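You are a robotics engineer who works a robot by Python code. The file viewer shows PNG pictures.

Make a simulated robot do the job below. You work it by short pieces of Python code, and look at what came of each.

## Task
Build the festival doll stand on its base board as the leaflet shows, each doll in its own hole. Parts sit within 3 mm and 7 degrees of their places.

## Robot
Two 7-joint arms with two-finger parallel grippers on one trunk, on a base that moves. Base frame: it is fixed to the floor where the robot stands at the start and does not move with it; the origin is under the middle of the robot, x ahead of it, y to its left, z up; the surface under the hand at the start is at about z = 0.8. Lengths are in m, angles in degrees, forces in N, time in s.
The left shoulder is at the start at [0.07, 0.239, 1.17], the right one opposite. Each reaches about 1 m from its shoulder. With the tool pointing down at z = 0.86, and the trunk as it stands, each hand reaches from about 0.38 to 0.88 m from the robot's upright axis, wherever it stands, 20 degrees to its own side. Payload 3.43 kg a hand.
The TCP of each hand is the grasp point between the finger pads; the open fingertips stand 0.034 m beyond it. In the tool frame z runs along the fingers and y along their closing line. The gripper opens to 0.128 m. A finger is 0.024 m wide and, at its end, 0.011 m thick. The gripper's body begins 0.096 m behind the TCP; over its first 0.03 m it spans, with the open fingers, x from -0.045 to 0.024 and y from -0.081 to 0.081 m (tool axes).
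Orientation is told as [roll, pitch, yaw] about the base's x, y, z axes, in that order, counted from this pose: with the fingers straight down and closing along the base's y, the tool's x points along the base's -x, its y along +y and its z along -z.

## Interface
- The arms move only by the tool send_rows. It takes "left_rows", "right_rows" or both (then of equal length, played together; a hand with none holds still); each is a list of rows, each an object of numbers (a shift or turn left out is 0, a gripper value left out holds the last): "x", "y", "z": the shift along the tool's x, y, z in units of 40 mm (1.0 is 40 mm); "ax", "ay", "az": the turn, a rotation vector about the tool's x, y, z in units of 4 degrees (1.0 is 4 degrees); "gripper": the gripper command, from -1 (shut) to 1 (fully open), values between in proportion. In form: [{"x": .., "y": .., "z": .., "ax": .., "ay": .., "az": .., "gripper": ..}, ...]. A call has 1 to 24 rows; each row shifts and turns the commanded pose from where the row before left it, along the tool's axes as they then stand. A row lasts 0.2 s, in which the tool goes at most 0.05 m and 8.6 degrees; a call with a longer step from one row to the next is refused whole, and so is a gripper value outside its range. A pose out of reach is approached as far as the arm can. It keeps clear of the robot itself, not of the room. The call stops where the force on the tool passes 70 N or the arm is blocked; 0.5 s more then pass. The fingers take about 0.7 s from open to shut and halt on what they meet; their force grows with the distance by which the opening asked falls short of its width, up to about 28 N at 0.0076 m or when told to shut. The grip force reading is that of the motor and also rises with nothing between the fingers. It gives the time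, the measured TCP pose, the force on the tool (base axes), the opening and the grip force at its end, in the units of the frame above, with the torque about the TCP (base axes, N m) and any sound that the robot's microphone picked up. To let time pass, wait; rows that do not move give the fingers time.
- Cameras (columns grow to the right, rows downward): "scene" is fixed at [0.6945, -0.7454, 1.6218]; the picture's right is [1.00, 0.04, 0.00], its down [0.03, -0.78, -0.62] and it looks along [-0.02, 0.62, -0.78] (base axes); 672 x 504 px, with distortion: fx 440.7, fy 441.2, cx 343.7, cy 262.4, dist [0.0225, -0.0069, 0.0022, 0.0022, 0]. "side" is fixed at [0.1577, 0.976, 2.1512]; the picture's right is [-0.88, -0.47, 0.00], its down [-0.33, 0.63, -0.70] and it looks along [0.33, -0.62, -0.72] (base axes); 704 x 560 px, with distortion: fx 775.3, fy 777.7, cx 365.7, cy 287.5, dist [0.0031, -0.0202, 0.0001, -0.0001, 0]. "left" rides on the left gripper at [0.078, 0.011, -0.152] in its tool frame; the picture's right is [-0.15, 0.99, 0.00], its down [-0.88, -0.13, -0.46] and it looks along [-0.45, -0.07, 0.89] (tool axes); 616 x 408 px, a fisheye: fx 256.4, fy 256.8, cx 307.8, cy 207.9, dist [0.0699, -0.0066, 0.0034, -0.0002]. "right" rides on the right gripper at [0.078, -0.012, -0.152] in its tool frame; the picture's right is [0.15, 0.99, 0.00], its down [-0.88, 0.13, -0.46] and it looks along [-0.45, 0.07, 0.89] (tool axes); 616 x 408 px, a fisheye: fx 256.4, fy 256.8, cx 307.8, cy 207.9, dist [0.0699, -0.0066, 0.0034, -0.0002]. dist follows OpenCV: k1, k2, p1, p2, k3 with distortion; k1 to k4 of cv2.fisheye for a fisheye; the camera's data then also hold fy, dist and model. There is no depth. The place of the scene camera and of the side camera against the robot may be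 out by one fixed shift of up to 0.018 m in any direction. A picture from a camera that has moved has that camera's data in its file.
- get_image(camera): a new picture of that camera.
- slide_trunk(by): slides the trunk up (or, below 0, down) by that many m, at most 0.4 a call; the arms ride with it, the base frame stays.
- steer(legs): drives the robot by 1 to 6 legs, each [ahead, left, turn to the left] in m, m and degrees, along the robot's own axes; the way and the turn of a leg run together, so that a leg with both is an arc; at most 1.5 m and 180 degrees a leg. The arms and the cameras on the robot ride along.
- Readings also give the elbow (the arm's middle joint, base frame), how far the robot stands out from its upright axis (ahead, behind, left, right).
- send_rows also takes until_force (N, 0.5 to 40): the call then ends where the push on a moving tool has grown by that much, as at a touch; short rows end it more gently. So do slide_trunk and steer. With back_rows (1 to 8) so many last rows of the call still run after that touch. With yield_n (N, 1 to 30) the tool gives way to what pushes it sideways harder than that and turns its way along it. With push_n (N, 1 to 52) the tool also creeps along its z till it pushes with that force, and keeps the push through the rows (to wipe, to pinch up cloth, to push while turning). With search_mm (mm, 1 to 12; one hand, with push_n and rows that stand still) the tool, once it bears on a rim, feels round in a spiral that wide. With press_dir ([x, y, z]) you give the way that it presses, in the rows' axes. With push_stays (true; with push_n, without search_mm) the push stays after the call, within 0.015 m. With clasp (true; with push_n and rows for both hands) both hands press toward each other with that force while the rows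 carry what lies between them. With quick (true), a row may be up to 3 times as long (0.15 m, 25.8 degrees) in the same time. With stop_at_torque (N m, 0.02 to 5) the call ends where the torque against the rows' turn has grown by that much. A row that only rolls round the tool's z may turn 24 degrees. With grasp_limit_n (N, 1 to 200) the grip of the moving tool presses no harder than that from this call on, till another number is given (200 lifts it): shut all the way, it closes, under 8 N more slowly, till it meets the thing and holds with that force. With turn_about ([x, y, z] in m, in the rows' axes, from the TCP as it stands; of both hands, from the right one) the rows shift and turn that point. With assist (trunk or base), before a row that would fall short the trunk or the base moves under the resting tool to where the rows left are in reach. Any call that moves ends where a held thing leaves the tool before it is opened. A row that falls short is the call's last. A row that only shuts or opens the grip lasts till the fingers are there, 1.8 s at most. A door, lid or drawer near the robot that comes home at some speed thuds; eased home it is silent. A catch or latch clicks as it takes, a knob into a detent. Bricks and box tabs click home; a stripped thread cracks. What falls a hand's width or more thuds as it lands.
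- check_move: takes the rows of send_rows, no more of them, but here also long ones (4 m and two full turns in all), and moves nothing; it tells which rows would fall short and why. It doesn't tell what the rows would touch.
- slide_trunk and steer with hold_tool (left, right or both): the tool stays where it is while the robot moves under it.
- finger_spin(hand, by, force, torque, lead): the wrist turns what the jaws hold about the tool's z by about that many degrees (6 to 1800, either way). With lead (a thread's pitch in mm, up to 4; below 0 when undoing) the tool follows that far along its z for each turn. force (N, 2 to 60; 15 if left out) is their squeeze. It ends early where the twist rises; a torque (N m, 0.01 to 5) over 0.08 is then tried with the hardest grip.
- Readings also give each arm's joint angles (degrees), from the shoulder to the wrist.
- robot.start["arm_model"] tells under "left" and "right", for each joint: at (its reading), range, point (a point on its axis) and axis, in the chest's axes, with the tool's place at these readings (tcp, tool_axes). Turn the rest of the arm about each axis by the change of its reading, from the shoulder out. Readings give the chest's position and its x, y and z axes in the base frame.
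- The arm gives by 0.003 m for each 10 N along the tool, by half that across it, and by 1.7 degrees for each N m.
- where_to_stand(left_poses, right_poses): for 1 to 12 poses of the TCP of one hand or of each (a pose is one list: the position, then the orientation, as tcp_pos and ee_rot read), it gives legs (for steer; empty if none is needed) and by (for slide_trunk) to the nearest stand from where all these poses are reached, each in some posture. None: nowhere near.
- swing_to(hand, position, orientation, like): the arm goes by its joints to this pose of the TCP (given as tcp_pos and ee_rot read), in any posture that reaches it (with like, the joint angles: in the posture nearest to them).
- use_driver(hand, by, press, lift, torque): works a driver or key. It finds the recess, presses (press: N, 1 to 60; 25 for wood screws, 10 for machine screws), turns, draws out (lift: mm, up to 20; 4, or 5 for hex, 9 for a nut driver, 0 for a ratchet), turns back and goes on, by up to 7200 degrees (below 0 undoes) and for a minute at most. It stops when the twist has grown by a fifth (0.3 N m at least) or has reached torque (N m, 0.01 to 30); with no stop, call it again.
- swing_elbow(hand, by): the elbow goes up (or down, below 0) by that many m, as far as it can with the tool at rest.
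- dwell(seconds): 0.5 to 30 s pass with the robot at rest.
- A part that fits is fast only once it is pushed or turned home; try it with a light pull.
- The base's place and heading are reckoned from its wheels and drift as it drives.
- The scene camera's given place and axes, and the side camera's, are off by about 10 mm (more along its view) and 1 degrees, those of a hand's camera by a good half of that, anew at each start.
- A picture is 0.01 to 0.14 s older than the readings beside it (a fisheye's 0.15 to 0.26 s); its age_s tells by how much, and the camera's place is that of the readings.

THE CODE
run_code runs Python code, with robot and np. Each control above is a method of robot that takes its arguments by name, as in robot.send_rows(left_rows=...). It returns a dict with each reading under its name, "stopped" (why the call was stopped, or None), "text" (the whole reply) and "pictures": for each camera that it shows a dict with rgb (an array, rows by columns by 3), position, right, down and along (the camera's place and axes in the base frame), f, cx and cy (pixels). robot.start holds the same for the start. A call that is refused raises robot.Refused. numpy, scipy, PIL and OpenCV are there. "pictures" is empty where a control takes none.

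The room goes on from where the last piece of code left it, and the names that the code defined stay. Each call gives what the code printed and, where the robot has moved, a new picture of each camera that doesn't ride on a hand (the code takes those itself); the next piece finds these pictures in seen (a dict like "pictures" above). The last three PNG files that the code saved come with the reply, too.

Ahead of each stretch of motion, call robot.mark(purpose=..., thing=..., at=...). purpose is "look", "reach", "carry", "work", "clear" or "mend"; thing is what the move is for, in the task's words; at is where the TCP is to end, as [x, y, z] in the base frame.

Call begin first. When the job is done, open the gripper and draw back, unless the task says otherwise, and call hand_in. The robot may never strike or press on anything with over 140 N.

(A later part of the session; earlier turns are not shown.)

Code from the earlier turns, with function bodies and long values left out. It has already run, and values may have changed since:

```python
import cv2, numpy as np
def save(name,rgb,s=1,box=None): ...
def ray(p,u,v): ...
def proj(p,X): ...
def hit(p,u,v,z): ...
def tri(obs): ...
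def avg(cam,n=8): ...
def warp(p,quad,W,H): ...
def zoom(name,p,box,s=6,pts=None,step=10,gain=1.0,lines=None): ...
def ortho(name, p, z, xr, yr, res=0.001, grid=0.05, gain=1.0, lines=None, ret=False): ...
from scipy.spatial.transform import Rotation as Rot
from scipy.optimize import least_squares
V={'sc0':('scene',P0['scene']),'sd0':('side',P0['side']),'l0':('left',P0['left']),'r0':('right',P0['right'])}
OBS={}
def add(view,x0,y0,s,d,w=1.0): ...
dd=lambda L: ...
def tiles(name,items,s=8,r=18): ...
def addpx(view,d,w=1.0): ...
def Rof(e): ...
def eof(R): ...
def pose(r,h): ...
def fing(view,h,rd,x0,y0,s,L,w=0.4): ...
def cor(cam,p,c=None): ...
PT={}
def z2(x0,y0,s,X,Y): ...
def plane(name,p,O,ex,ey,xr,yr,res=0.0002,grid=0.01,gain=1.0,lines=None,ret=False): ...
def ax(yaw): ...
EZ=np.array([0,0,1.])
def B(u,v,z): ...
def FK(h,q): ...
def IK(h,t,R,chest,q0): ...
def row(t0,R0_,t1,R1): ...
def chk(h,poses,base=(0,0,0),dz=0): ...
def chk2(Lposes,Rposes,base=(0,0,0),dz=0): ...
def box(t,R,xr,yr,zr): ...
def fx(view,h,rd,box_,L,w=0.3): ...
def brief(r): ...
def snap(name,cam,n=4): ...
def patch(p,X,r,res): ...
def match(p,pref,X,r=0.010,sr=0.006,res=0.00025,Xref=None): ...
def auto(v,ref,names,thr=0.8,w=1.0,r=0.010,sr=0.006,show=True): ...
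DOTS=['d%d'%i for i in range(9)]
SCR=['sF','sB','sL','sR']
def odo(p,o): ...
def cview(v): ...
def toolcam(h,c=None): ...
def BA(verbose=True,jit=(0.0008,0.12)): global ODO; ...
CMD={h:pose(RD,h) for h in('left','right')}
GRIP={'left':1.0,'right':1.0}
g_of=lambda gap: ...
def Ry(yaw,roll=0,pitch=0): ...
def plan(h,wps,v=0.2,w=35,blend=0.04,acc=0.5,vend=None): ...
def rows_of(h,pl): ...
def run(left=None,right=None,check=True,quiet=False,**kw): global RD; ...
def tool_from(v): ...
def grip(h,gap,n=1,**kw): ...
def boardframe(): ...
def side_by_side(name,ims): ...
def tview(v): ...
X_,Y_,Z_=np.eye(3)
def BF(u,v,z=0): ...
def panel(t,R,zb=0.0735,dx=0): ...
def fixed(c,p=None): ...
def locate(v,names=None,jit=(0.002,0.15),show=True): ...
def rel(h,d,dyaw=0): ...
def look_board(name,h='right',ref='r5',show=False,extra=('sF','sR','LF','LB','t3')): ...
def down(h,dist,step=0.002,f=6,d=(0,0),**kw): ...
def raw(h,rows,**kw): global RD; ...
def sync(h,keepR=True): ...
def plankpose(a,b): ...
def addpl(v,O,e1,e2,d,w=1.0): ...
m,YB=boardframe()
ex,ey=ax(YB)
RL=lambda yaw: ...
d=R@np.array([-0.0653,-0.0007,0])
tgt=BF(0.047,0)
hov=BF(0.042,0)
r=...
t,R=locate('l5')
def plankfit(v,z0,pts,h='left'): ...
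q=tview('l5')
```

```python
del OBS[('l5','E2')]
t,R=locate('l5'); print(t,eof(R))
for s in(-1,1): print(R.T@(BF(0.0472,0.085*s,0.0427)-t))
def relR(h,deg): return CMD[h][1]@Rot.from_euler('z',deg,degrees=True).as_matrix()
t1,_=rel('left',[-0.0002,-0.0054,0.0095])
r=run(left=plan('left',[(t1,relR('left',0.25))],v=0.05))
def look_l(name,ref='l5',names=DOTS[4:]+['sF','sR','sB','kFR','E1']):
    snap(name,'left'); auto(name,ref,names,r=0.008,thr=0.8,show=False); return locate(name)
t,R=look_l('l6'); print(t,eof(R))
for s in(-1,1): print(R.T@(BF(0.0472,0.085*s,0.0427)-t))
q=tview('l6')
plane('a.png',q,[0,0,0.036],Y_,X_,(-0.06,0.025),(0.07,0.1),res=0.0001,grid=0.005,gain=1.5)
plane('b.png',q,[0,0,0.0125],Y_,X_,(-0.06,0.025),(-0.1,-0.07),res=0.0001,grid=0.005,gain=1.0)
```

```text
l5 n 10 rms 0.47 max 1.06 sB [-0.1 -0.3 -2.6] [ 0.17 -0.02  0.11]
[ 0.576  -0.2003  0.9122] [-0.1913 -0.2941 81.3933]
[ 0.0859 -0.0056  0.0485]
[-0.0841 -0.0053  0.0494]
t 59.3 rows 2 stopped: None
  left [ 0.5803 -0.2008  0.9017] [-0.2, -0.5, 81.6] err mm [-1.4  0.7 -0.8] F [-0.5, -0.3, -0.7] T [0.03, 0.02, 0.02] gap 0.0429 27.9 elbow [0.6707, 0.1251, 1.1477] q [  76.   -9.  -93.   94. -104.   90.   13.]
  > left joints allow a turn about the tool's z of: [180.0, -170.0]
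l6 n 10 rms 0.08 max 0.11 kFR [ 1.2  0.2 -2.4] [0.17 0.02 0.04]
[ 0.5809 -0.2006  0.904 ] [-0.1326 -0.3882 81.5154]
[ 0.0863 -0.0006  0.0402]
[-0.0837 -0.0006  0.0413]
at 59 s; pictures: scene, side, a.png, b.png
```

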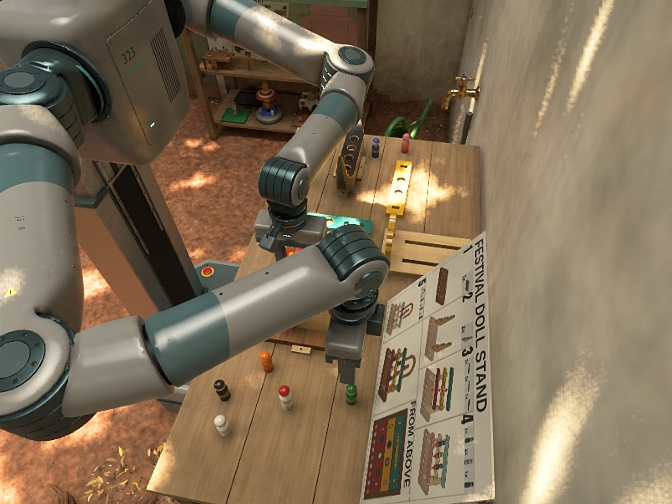

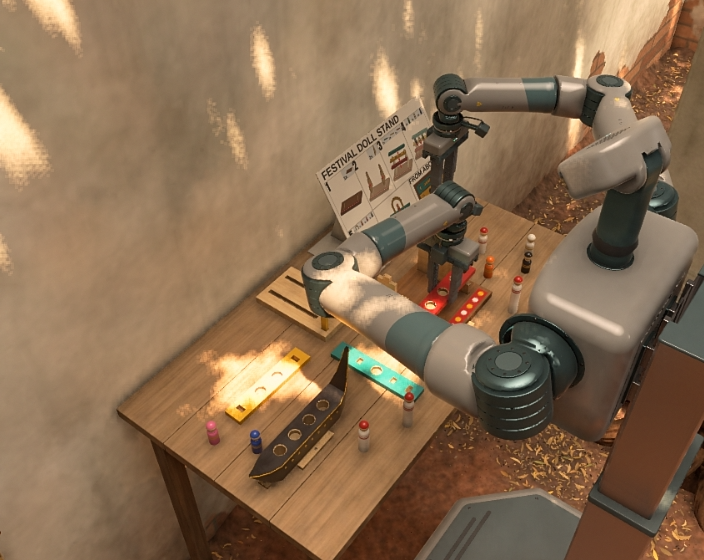

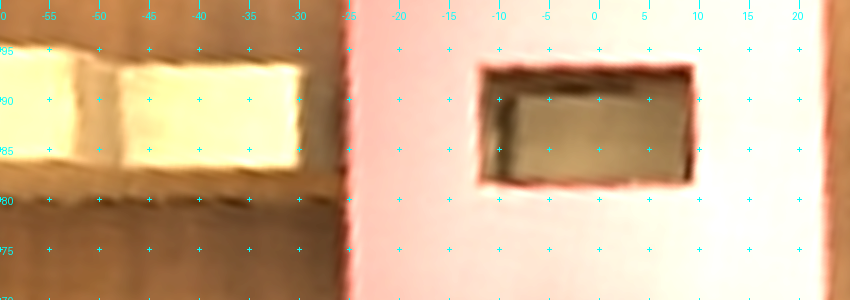

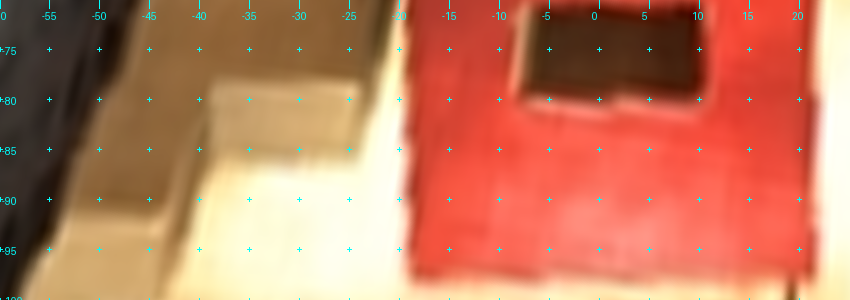

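```python
def lower(h,dist,d=(0,0),dyaw=0,f=5,step=0.0025):
    t,R=CMD[h]; n=int(np.ceil(dist/step)); dd_=R@np.array([d[0],d[1],0]); R1=relR(h,dyaw)
    return run(**{h:[(t+dd_-EZ*dist*(i+1)/n,R1,GRIP[h]) for i in range(n)]},until_force=f,check=False)
robot.mark(purpose='work',thing='red plank',at=[0.581,-0.201,0.885])
r=lower('left',0.025,d=(0,-0.0005),dyaw=0.25,f=5)
t,R=look_l('l7'); print(t,eof(R))
for s in(-1,1): print(R.T@(BF(0.0472,0.085*s,0.0427)-t))
plane('a.png',tview('l7'),[0,0,0.0218],Y_,X_,(-0.04,0.04),(-0.12,0.12),res=0.0002,grid=0.01)
```

```text
t 61.8 rows 10 stopped: stopped in row 10 (left hand): the force on the tool changed by as much as was asked; the commanded pose now lies on the row's line, as far along as the tool got
  left [ 0.5811 -0.2006  0.8839] [0.0, -0.4, 80.9] err mm [0. 0. 0.] F [-1.2, 0.4, 0.9] T [-0.13, 0.04, 0.01] gap 0.0429 28.2 elbow [0.6683, 0.128, 1.1382] q [  74.   -9.  -94.   93. -106.   89.   12.]
  > left joints allow a turn about the tool's z of: [180.0, -170.0]
  > stopped in row 10 (left hand): the force on the tool changed by as much as was asked; the commanded pose now lies on the row's line, as far along as the tool got
l7 n 10 rms 0.30 max 0.60 E1 [-0.7 -0.5  0.6] [ 0.5  -0.07 -0.07]
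[ 0.5823 -0.2006  0.8848] [-0.0199  0.2447 81.0425]
[0.0861 0.     0.0219]
[-0.0839  0.0014  0.0212]
at 62 s; pictures: scene, side, a.png
```

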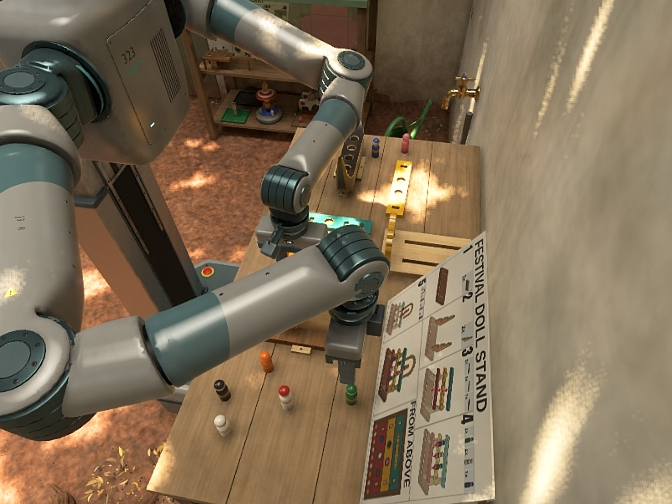

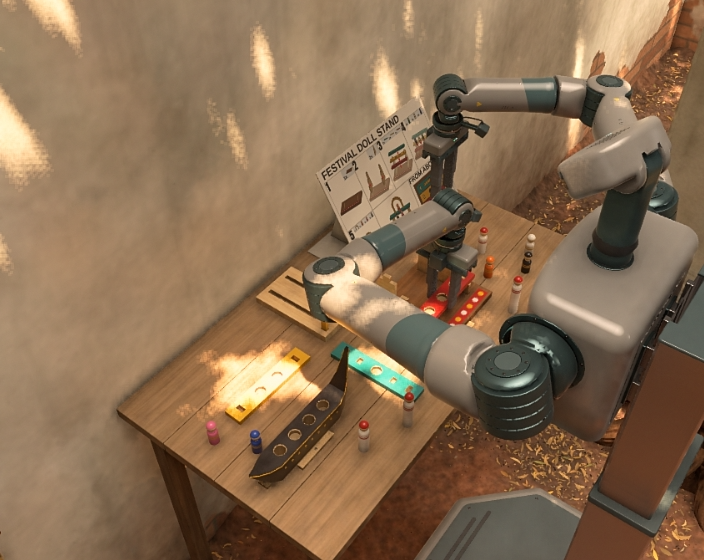

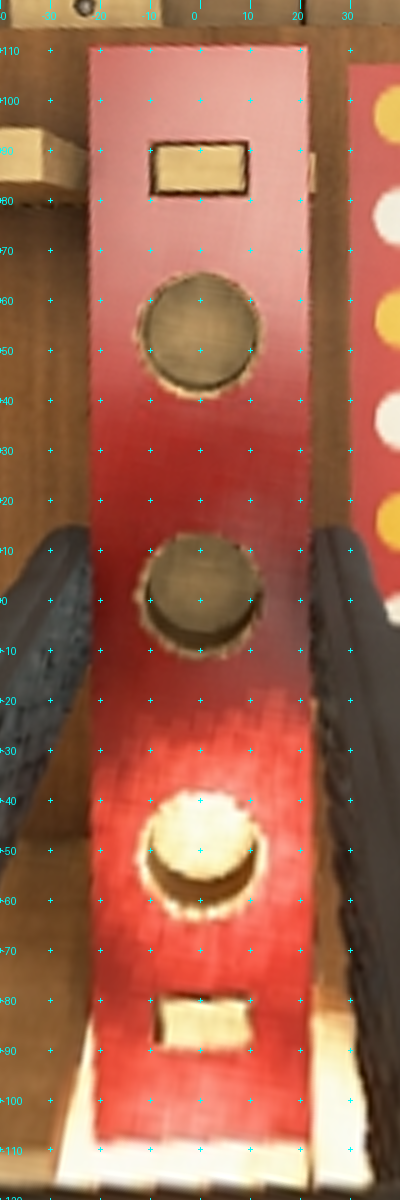

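```python
robot.mark(purpose='clear',thing='red plank',at=[0.582,-0.2,0.99])
r=grip('left',0.058); sync('left')
t,R=CMD['left']; cY,yY=plankpose('y0','y3')
pl=plan('left',[([t[0],t[1],0.995],None),([0.76,-0.01,1.0],RL(yY),0.066),([cY[0],cY[1],0.96],None),([cY[0],cY[1],0.875],None)],blend=0.045)
robot.mark(purpose='reach',thing='yellow plank',at=[cY[0],cY[1],0.836])
r=run(left=pl)
snap('l8','left'); auto('l8','l2',['y0','y3'],r=0.013,thr=0.6)
t,R=tool_from('l8'); print(t,eof(R))
plane('a.png',tview('l8'),[0,0,t[2]-0.8147],Y_,X_,(-0.04,0.04),(-0.12,0.12),res=0.0002,grid=0.01); print(t[2]-0.8147)
snap('r19','right'); zoom('c.png',V['r19'][1],(400,0,600,200),5)
```

```text
t 62.4 rows 1 stopped: None
  left [ 0.5809 -0.2007  0.8839] [0.0, -0.4, 81.0] err mm [-0.2 -0.1  0. ] F [-0.6, -0.3, 0.4] T [0.02, -0.02, -0.03] gap 0.0581 0.0 elbow [0.6685, 0.1258, 1.1382] q [  74.   -9.  -95.   93. -106.   89.   12.]
  > left joints allow a turn about the tool's z of: [180.0, -170.0]
t 66.5 rows 18 stopped: None
  left [0.8223 0.1625 0.8751] [-0.2, -0.3, 79.6] err mm [1.  0.6 0.1] F [-0.1, -0.2, -0.4] T [-0.01, 0.01, 0.0] gap 0.0661 0.0 elbow [0.6632, 0.46, 1.1544] q [  74.   37.  -88.   96. -104.   84.  -32.]
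  > left joints allow a turn about the tool's z of: [140.0, -210.0]
l8 y0(-0.3,0.7|0.97)
[0.8225 0.1618 0.8766] [-0.1508 -0.3914 79.6132]
0.06186509932251705
at 66 s; pictures: scene, side, a.png, c.png
```

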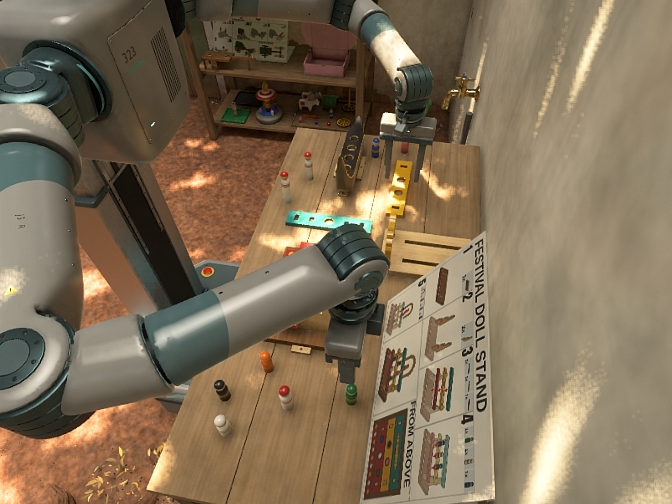

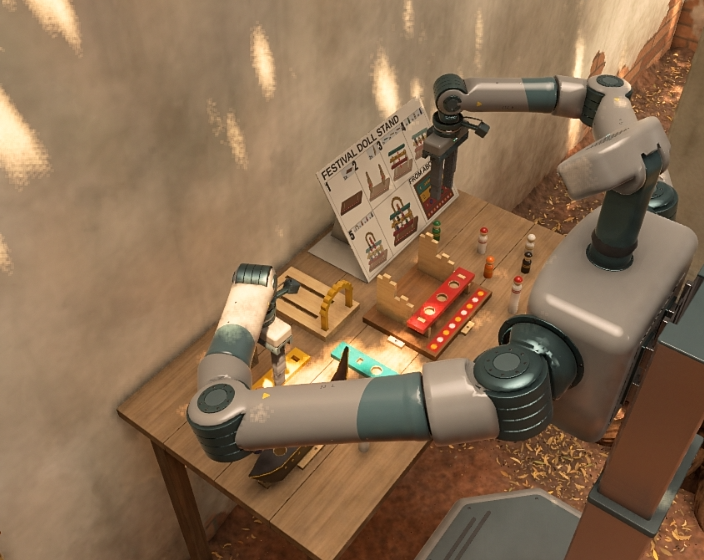

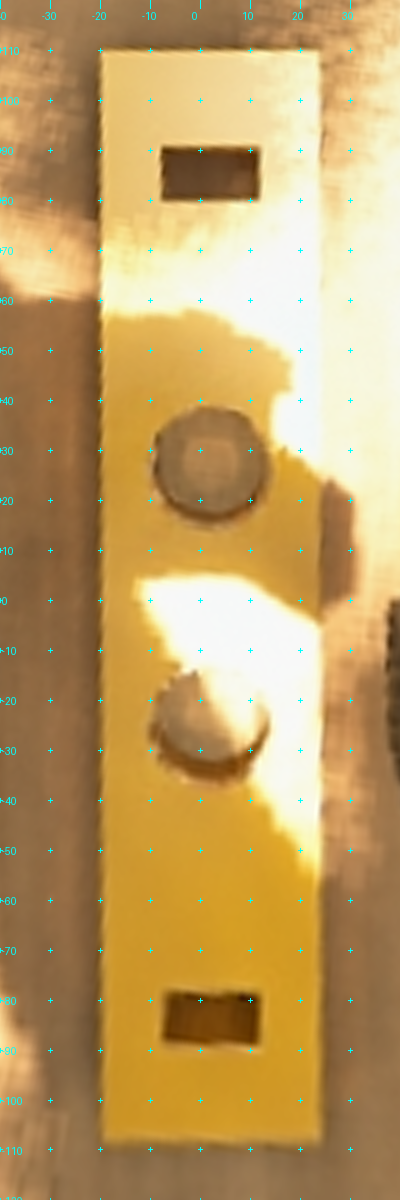

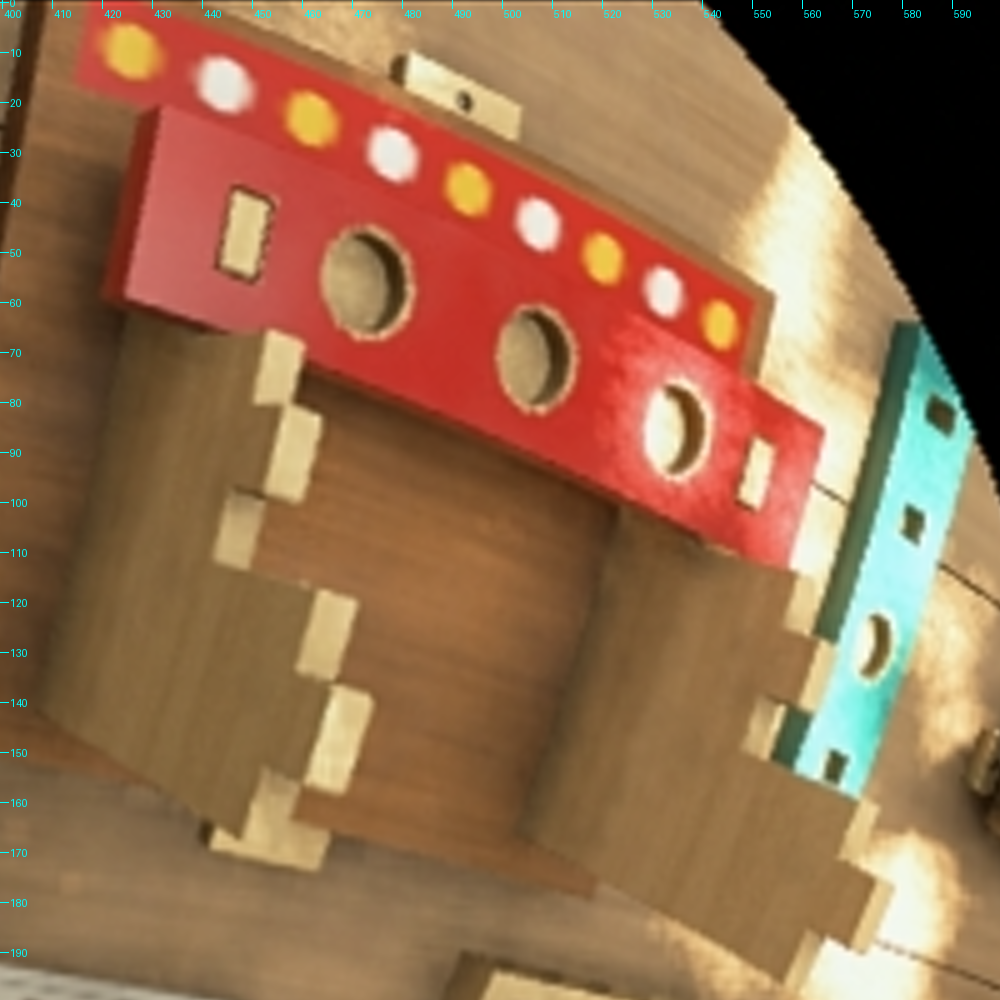

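```python
t1,_=rel('left',[0.0008,0.0022,0]); t1[2]=0.8362
r=run(left=plan('left',[(t1,None,0.062)],v=0.12))
snap('l9','left')
plane('a.png',tview('l9'),[0,0,0.022],Y_,X_,(-0.04,0.04),(-0.12,0.12),res=0.0002,grid=0.01)
```

```text
t 67.7 rows 4 stopped: None
  left [0.8198 0.1618 0.8375] [-0.1, -0.3, 79.5] err mm [0.9 0.3 1.3] F [-0.1, 0.0, -0.2] T [0.03, 0.01, -0.04] gap 0.0618 0.0 elbow [0.6565, 0.455, 1.1355] q [  71.   36.  -89.   94. -107.   81.  -33.]
  > left joints allow a turn about the tool's z of: [140.0, -220.0]
at 68 s; pictures: scene, side, a.png
```

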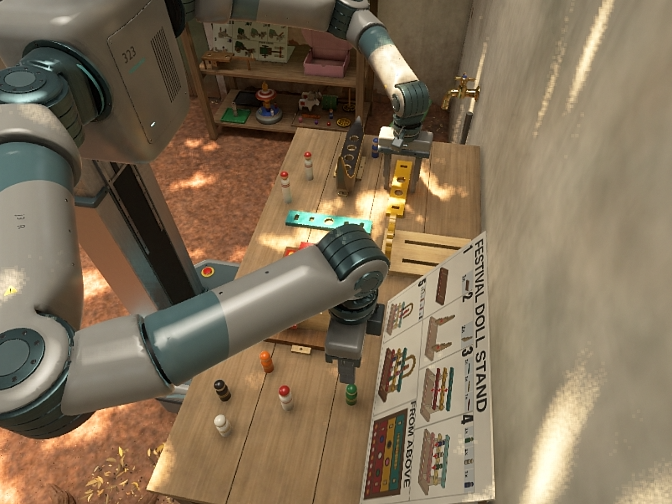

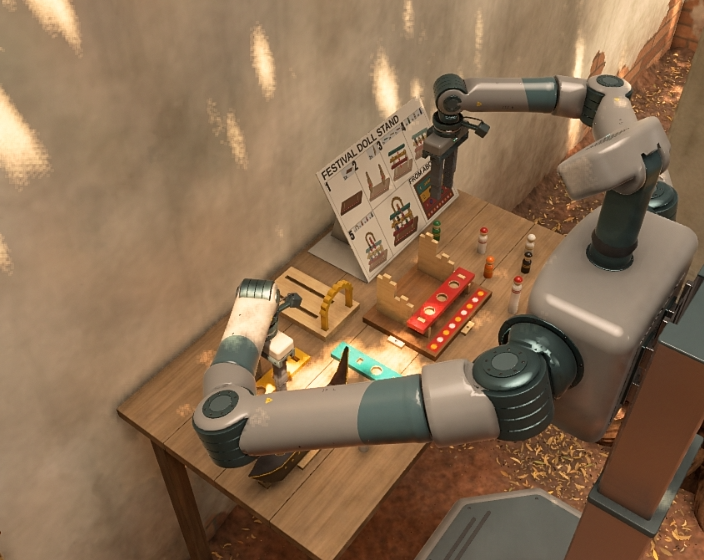

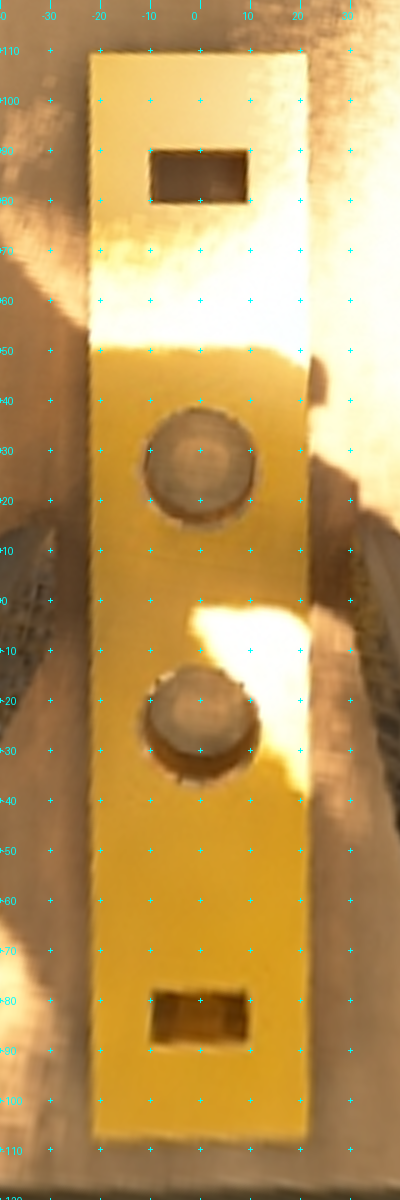

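```python
r=grip('left',None)
t,R=CMD['left']; tgt=BF(0.095,0); hov=BF(0.0915,0)
robot.mark(purpose='carry',thing='yellow plank',at=[tgt[0],tgt[1],0.927])
if abs(r['left_finger_gap']-0.043)<0.004:
    r=run(left=plan('left',[([t[0],t[1],0.93],None),([0.80,0.09,1.03],None),([0.68,-0.15,1.03],RL(YB+89.8)),([hov[0],hov[1],1.0],None),([hov[0],hov[1],0.954],None)],blend=0.05))
    snap('l10','left')
    zoom('a.png',V['l10'][1],(0,0,616,408),2.4,pts=proj(cview('l10'),np.array([PT[k] for k in DOTS+SCR+['E0','E1','E2','kFR']])),step=50)
    plane('b.png',tview('l10'),[0,0,0.024],Y_,X_,(-0.04,0.04),(-0.12,0.12),res=0.0002,grid=0.01)
```

```text
t 68.7 rows 1 stopped: None
  left [0.8201 0.1616 0.8374] [0.0, -0.3, 79.5] err mm [1.2 0.1 1.2] F [0.4, 0.0, -0.2] T [0.04, 0.0, -0.02] gap 0.043 27.6 elbow [0.6614, 0.4551, 1.135] q [  71.   36.  -89.   94. -107.   82.  -33.]
  > left joints allow a turn about the tool's z of: [140.0, -220.0]
t 72.7 rows 18 stopped: None
  left [ 0.6258 -0.2084  0.9534] [0.2, -0.4, 81.1] err mm [ 0.5 -0.1 -0.6] F [0.7, -0.6, -0.2] T [0.01, -0.03, 0.0] gap 0.043 28.2 elbow [0.6795, 0.1256, 1.1889] q [ 81.  -9. -90.  89. -99.  92.   7.]
  > left joints allow a turn about the tool's z of: [170.0, -170.0]
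at 73 s; pictures: scene, side, a.png, b.png
```

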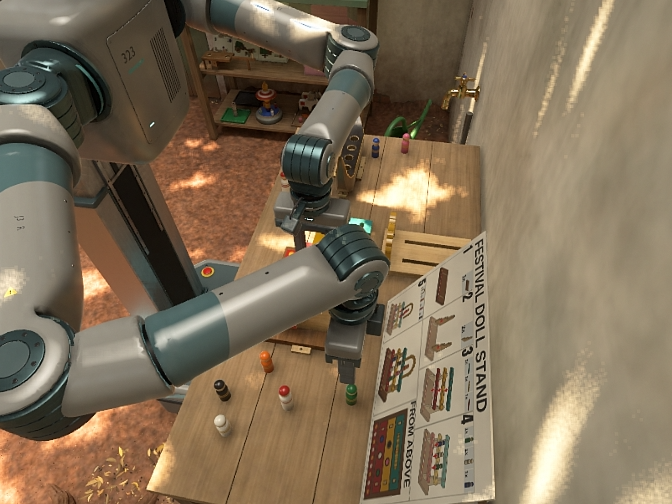

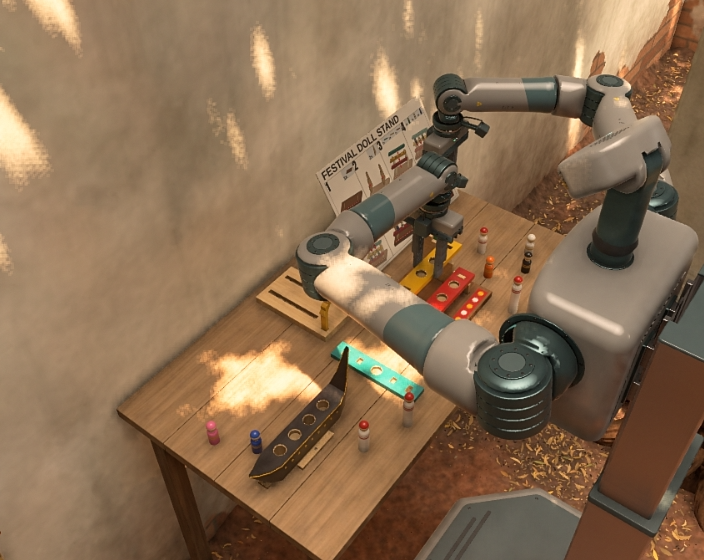

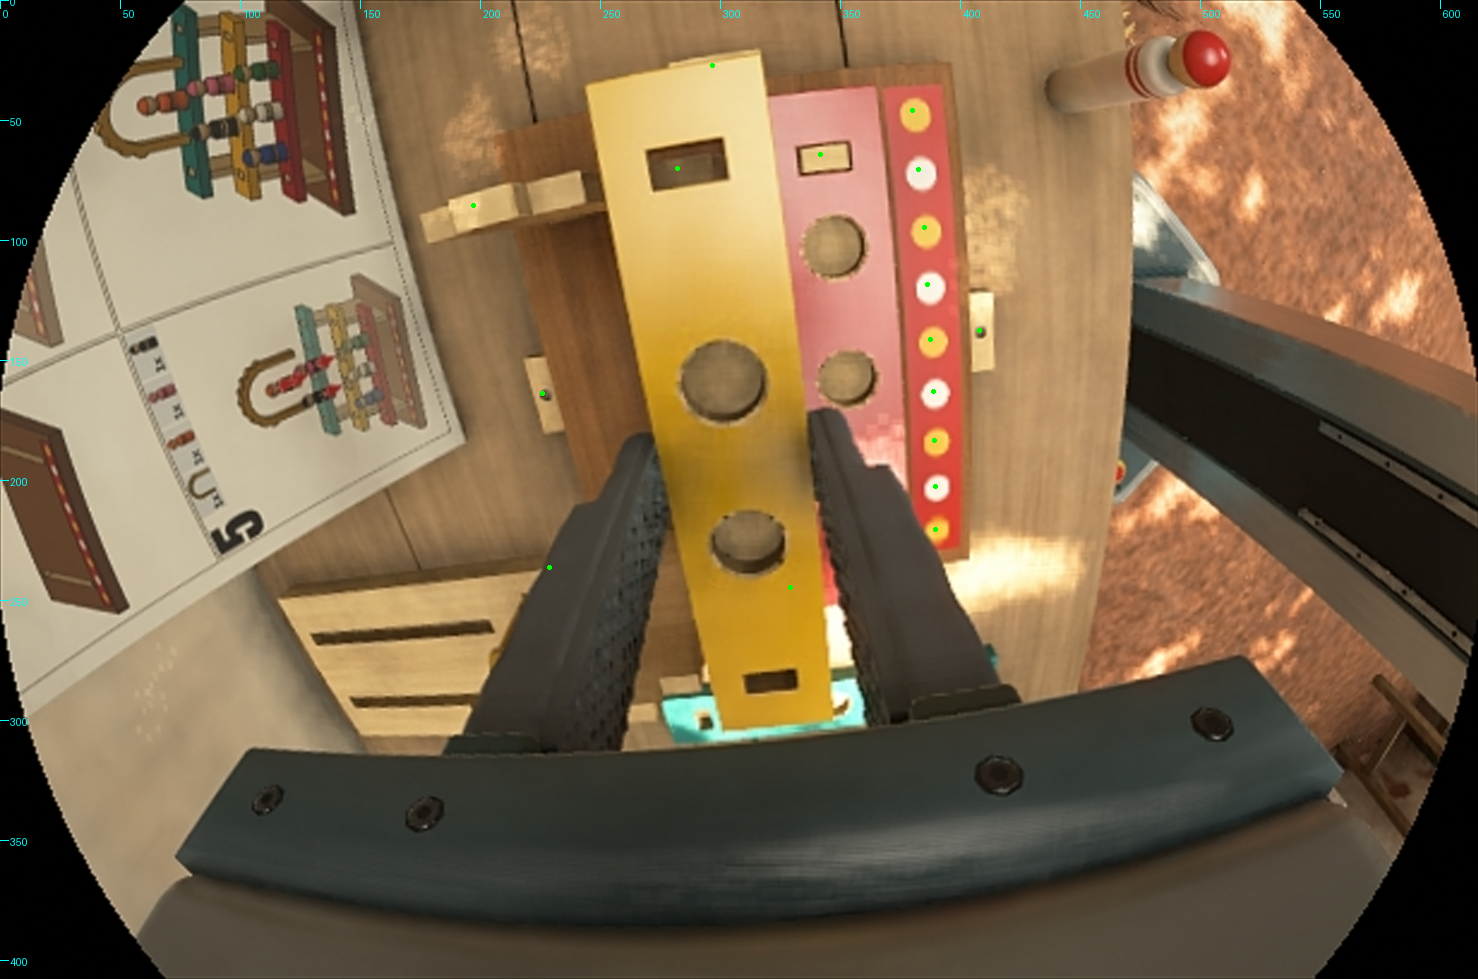

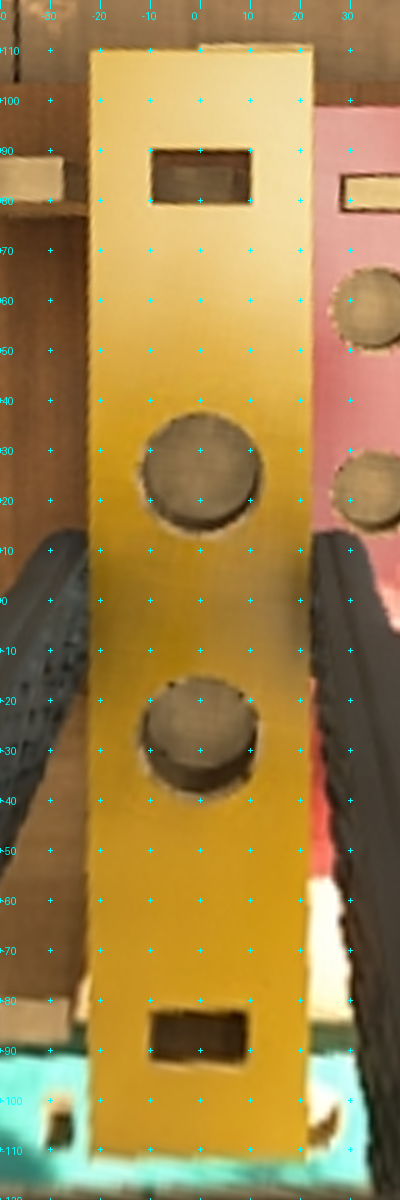

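```python
auto('l10','r5',DOTS+['sF'],r=0.009,thr=0.7,sr=0.007)
add('l10',0,0,2.4,dict(E0=(824,158),E2=(485,207),sB=(545,395)),0.5)
t,R=locate('l10'); print(t,eof(R))
for s in(-1,1): print(R.T@(BF(0.0949,0.085*s,0.0827)-t))
pk=plankfit('l10',0.024,{(85,0):(0.2,85.0),(-85,0):(-0.2,-87),(26,0):(0.2,25.7),(-26,0):(-0.1,-27.5),(110,-22):(-22,110.2),(110,22):(22.4,110.2),(-110,-22):(-22.3,-111.5),(-110,22):(21.6,-112)})
q=tview('l10')
plane('a.png',q,[0,0,0.051],Y_,X_,(-0.06,0.025),(0.07,0.1),res=0.0001,grid=0.005,gain=1.5)
plane('b.png',q,[0,0,0.024],Y_,X_,(-0.06,0.025),(-0.1,-0.07),res=0.0001,grid=0.005,gain=1.0)
```

```text
l10 d0(-1.2,0.3|0.80) d1(-0.6,0.9|0.99) d2(-0.7,0.9|0.99) d3(-0.7,1.1|0.99) d4(-0.6,1.2|0.99) d5(-0.7,1.3|0.99) d6(-0.6,1.4|0.99) d7(-0.5,1.5|0.99) d8(-0.6,1.7|0.99) sF(-0.7,1.4|0.92)
l10 n 13 rms 0.30 max 0.63 E2 [-2.   0.5 -1.8] [ 0.17  0.08 -0.  ]
[ 0.6262 -0.2089  0.9568] [ 0.1693 -0.1403 81.0767]
[ 0.0847 -0.0032  0.0533]
[-0.0853 -0.0019  0.0537]
plank c [-0.0001  0.0001  0.0224] yaw 0.14 pitch -0.02 res 1.8
at 73 s; pictures: a.png, b.png
```

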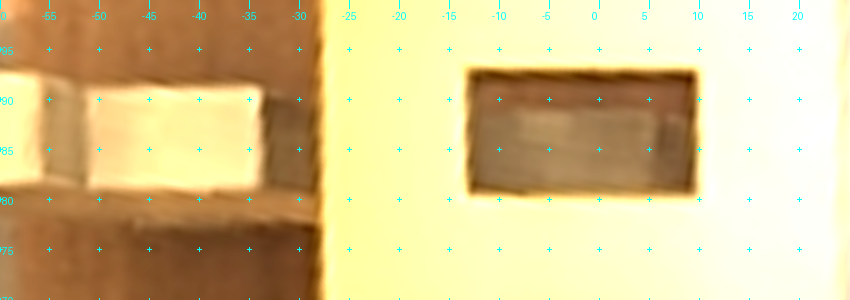

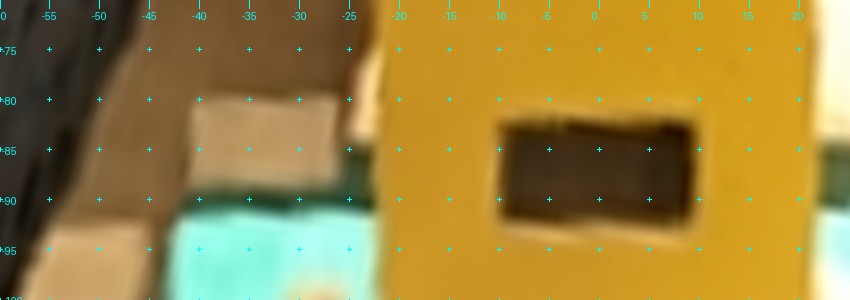

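```python
def topstep(s): return BF(0.1265,0.085*s,0.1097)
obs=[(cview('r17'),*z2(400,10,6,1035,935)),(cview('l10'),*proj(tview('l10'),np.array([-0.0844,-0.0336,0.024])))]
X,e=tri(obs); print([(X-m)@ex,(X-m)@ey,(X-m)[2]],e)
for v in('r17','l10'): print(proj(cview(v),topstep(1)))
print([o[1:] for o in obs])
obs=[(cview('r17'),*z2(400,10,6,397,702)),(cview('l10'),*proj(tview('l10'),np.array([0.0862,-0.0425,0.051])))]
X,e=tri(obs); print([(X-m)@ex,(X-m)@ey,(X-m)[2]],e)
snap('r20','right'); zoom('c.png',V['r20'][1],(430,20,616,206),6)
p=cview('r17'); p=dict(p); p['rgb']=V['r20'][1]['rgb']; R20=p
t,R=tool_from('l10')
hs=[t+R@np.array([x,y,0.0224]) for x,y in((0.0849,0.0003),(0.0259,0.0002),(-0.0261,0),(-0.0851,-0.0001),(0.11,-0.0217),(-0.11,-0.0222),(0.11,0.0223),(-0.11,0.0218))]
zoom('c.png',p,(430,20,616,206),6,pts=proj(p,np.array(hs)))
```

```text
[np.float64(0.1260813904987184), np.float64(0.08312074517074158), np.float64(0.1124703789398025)] [array([0.2, 0.5]), array([ 0.5, -0.5])]
[571.1459 165.774 ]
[283.8142 283.9877]
[(572.0833333333334, 165.41666666666666), (np.float64(283.13194544882924), np.float64(285.0655931707109))]
[np.float64(0.12670422122224903), np.float64(-0.08511809359980357), np.float64(0.1103599423633651)] [array([0. , 0.4]), array([ 0.5, -0.3])]
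at 73 s; pictures: c.png
```

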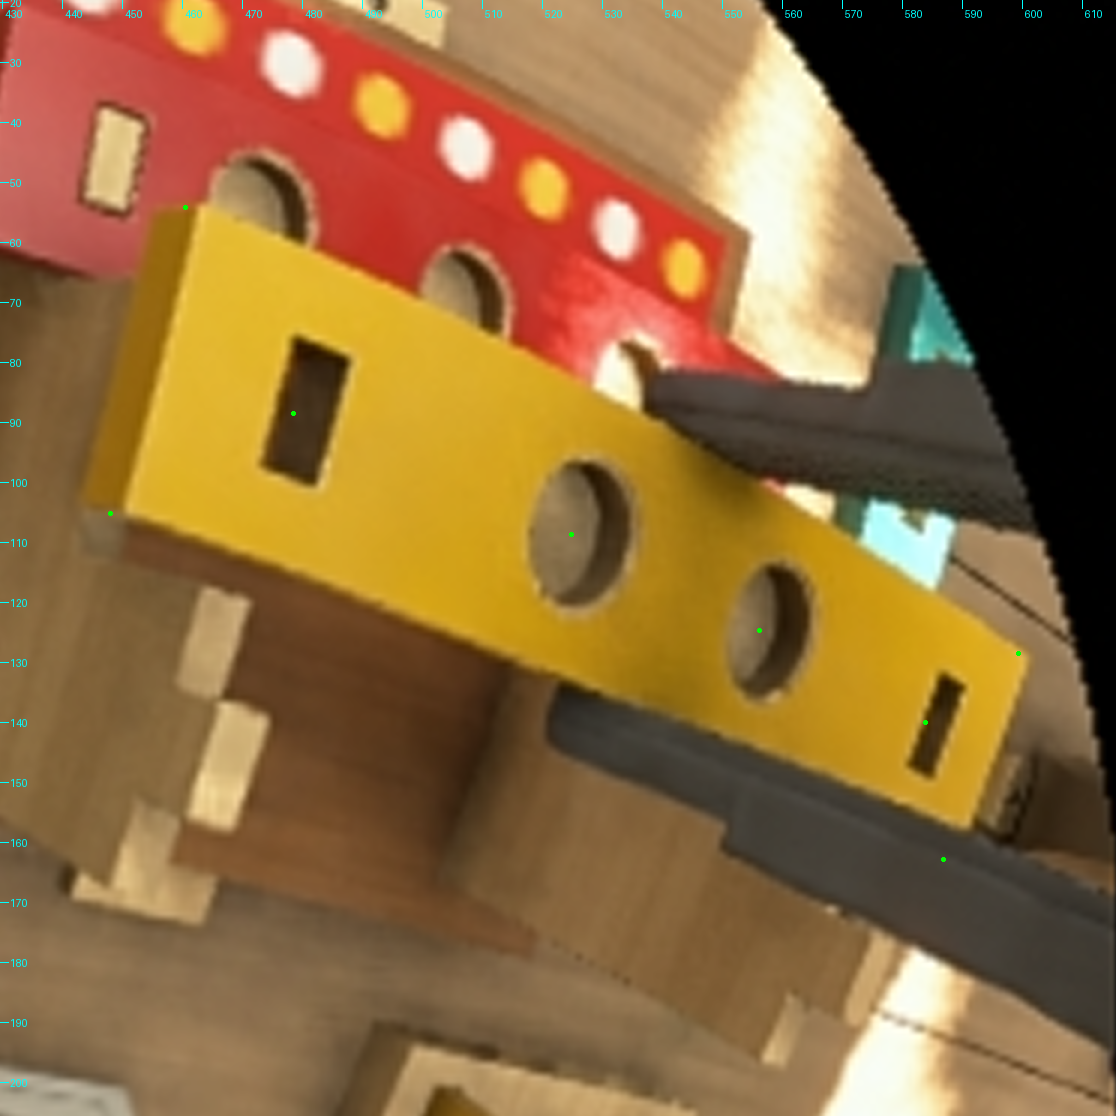

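```python
t1,_=rel('left',[-0.0005,-0.0028,0.013])
r=run(left=plan('left',[(t1,relR('left',-0.4))],v=0.05))
NL=DOTS[1:]+['sF','sB','E0','E2']
t,R=look_l('l11','l10',NL); print(t,eof(R))
for s in(-1,1): print(R.T@(BF(0.0949,0.085*s,0.0827)-t))
zt=(R.T@(BF(0.0949,0,0.0827)-t))[2]
q=tview('l11')
plane('a.png',q,[0,0,zt],Y_,X_,(-0.06,0.025),(0.07,0.1),res=0.0001,grid=0.005,gain=1.5)
plane('b.png',q,[0,0,zt-0.0277],Y_,X_,(-0.06,0.025),(-0.1,-0.07),res=0.0001,grid=0.005,gain=1.0)
```

```text
t 73.6 rows 2 stopped: None
  left [ 0.6285 -0.2077  0.9412] [0.1, -0.5, 81.5] err mm [0.4 0.5 0.2] F [-0.7, -0.5, -0.7] T [-0.04, 0.0, -0.02] gap 0.043 28.2 elbow [0.6794, 0.1274, 1.1818] q [  80.   -9.  -90.   88. -100.   91.    6.]
  > left joints allow a turn about the tool's z of: [170.0, -170.0]
l11 n 12 rms 0.22 max 0.48 E0 [-2.2 -0.2 -0.5] [0.25 0.15 0.2 ]
[ 0.6295 -0.2086  0.9428] [ 0.2777 -0.1437 81.6049]
[0.0854 0.0008 0.0393]
[-0.0846  0.0005  0.0398]
at 74 s; pictures: scene, side, a.png, b.png
```

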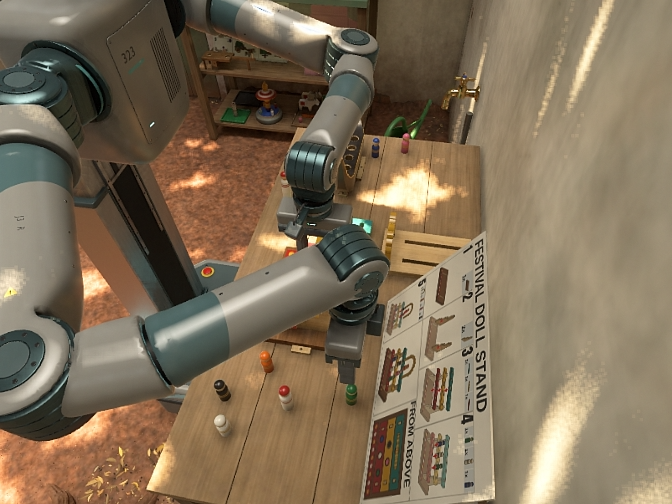

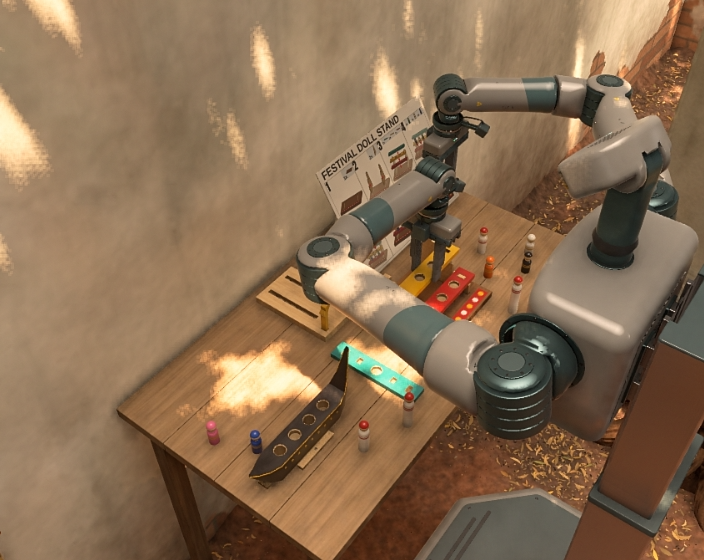

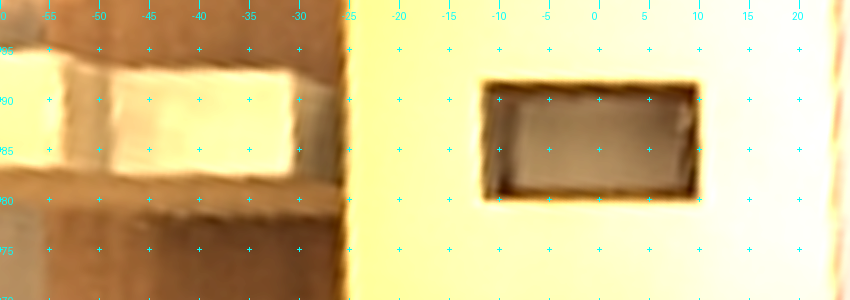

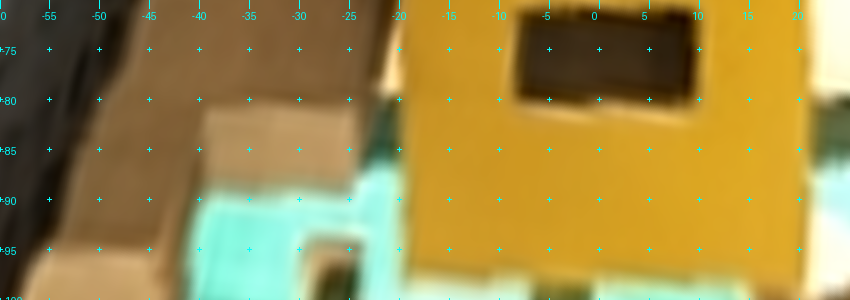

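```python
robot.mark(purpose='work',thing='yellow plank',at=[0.629,-0.208,0.925])
r=lower('left',0.025,d=(0.0004,0.0001),f=5)
t,R=look_l('l12','l11',NL); print(t,eof(R))
for s in(-1,1): print(R.T@(BF(0.0949,0.085*s,0.0827)-t))
plane('a.png',tview('l12'),[0,0,0.0224],Y_,X_,(-0.04,0.04),(-0.12,0.12),res=0.0002,grid=0.01)
# body width of the gripper, for the boat's stern
q=tview('l12')
for u,v in((104,311.5),(73,357),(518,273),(559,322)):
    d=ray(q,u,v)[0]; s=(0.024-q['position'][0])/d[0]; print(q['position']+s*d)
st=tri([(cview('sd0'),*z2(245,230,7,712,815)),(cview('l1'),*z2(0,0,2.4,368,181))])[0]
cT,yT=plankpose('t0','t4'); exT,eyT=ax(yT); print(st,cT,yT,(st-cT)@exT,(st-cT)@eyT)
```

```text
t 76.0 rows 10 stopped: stopped in row 9 (left hand): the force on the tool changed by as much as was asked; the commanded pose now lies on the row's line, as far along as the tool got
  left [ 0.6271 -0.2089  0.9248] [0.1, -0.5, 81.5] err mm [0. 0. 0.] F [0.5, 0.2, 0.8] T [0.05, -0.04, -0.02] gap 0.043 27.9 elbow [0.6766, 0.126, 1.1731] q [  79.   -9.  -92.   87. -101.   90.    6.]
  > left joints allow a turn about the tool's z of: [170.0, -170.0]
  > stopped in row 9 (left hand): the force on the tool changed by as much as was asked; the commanded pose now lies on the row's line, as far along as the tool got
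l12 n 12 rms 0.13 max 0.28 E0 [-3.2  0.7 -0.1] [ 0.5   0.27 -0.01]
[ 0.6292 -0.2088  0.9256] [ 0.3801  0.1034 81.6814]
[0.085  0.0007 0.0225]
[-0.085   0.0001  0.0222]
[ 0.024  -0.0604 -0.1006]
[ 0.024  -0.0604 -0.1188]
[ 0.024   0.0621 -0.1011]
[ 0.024   0.0621 -0.119 ]
[0.6607 0.1032 0.964 ] [0.6334 0.0224 0.8149] -8.267453918054489 0.015427207846108742 0.08385847243543905
at 76 s; pictures: scene, side, a.png
```

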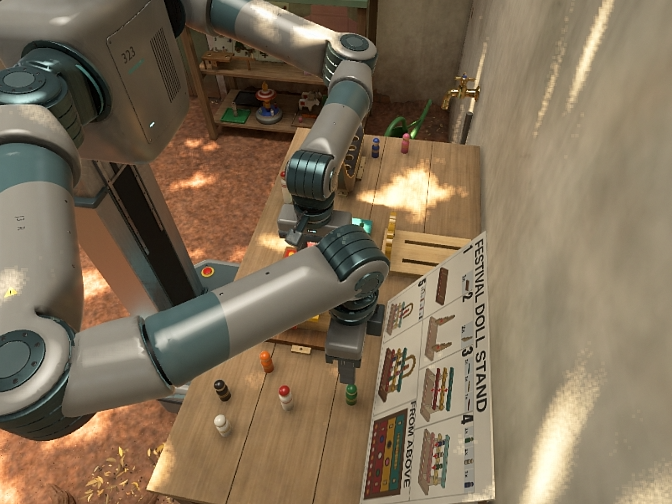

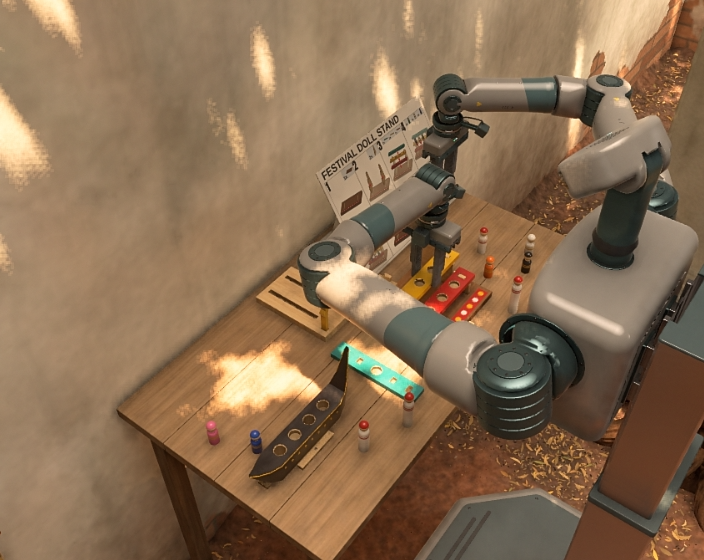

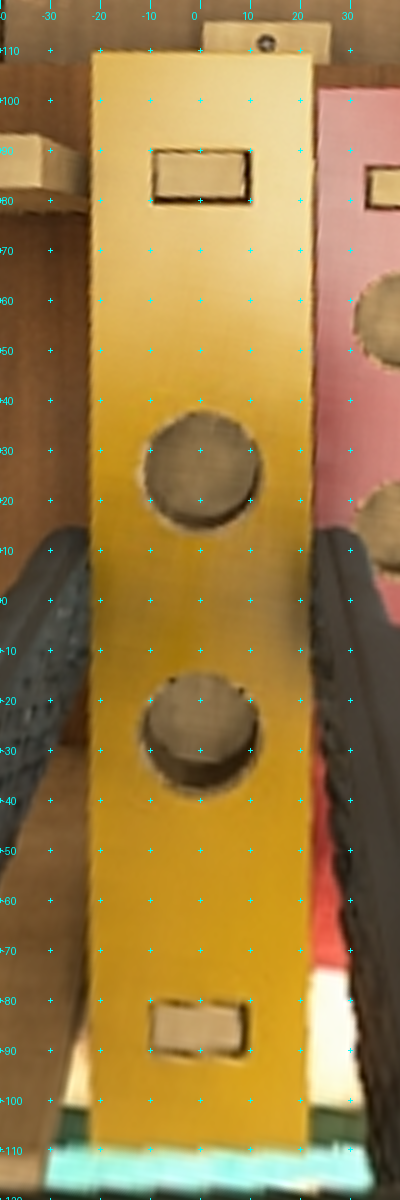

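```python
robot.mark(purpose='clear',thing='yellow plank',at=[0.629,-0.208,1.0])
r=grip('left',0.058); sync('left')
t,R=CMD['left']
pl=plan('left',[([t[0],t[1],1.005],None),([cT[0],cT[1]-0.01,1.005],RL(yT+12),0.066),([cT[0],cT[1],0.95],RL(yT)),([cT[0],cT[1],0.882],None)],blend=0.04,w=40)
robot.mark(purpose='reach',thing='teal plank',at=[cT[0],cT[1],0.836])
r=run(left=pl)
snap('l13','left'); auto('l13','r14',['t0','t1','t3','t4'],r=0.012,thr=0.6)
t,R=tool_from('l13'); print(t,eof(R))
plane('a.png',tview('l13'),[0,0,t[2]-0.8147],Y_,X_,(-0.04,0.04),(-0.12,0.12),res=0.0002,grid=0.01); print(t[2]-0.8147)
zoom('b.png',V['l13'][1],(0,0,616,408),2,step=50,pts=proj(cview('l13'),st[None]))
```

```text
t 76.8 rows 1 stopped: None
  left [ 0.628  -0.2077  0.9248] [0.1, -0.5, 81.5] err mm [0.9 1.2 0. ] F [0.2, 0.4, 0.4] T [-0.02, -0.03, -0.01] gap 0.0582 0.0 elbow [0.6766, 0.126, 1.1731] q [  79.   -9.  -92.   87. -101.   90.    6.]
  > left joints allow a turn about the tool's z of: [170.0, -170.0]
t 80.8 rows 18 stopped: None
  left [0.6337 0.0209 0.8807] [0.0, -0.3, -8.3] err mm [ 0.3 -1.5 -1.3] F [0.3, 0.0, 0.4] T [-0.06, -0.01, -0.01] gap 0.0654 0.0 elbow [0.6957, 0.3557, 1.149] q [  75.   22.  -96.  119. -108.   87.  -82.]
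  > left joints allow a turn about the tool's z of: [90.0, -260.0]
l13 t0(-0.2,-0.3|0.90) t4(-2.0,-0.2|0.77)
[0.6345 0.0222 0.8816] [-0.043  -0.242  -8.2244]
0.06693778620957813
at 81 s; pictures: scene, side, a.png, b.png
```

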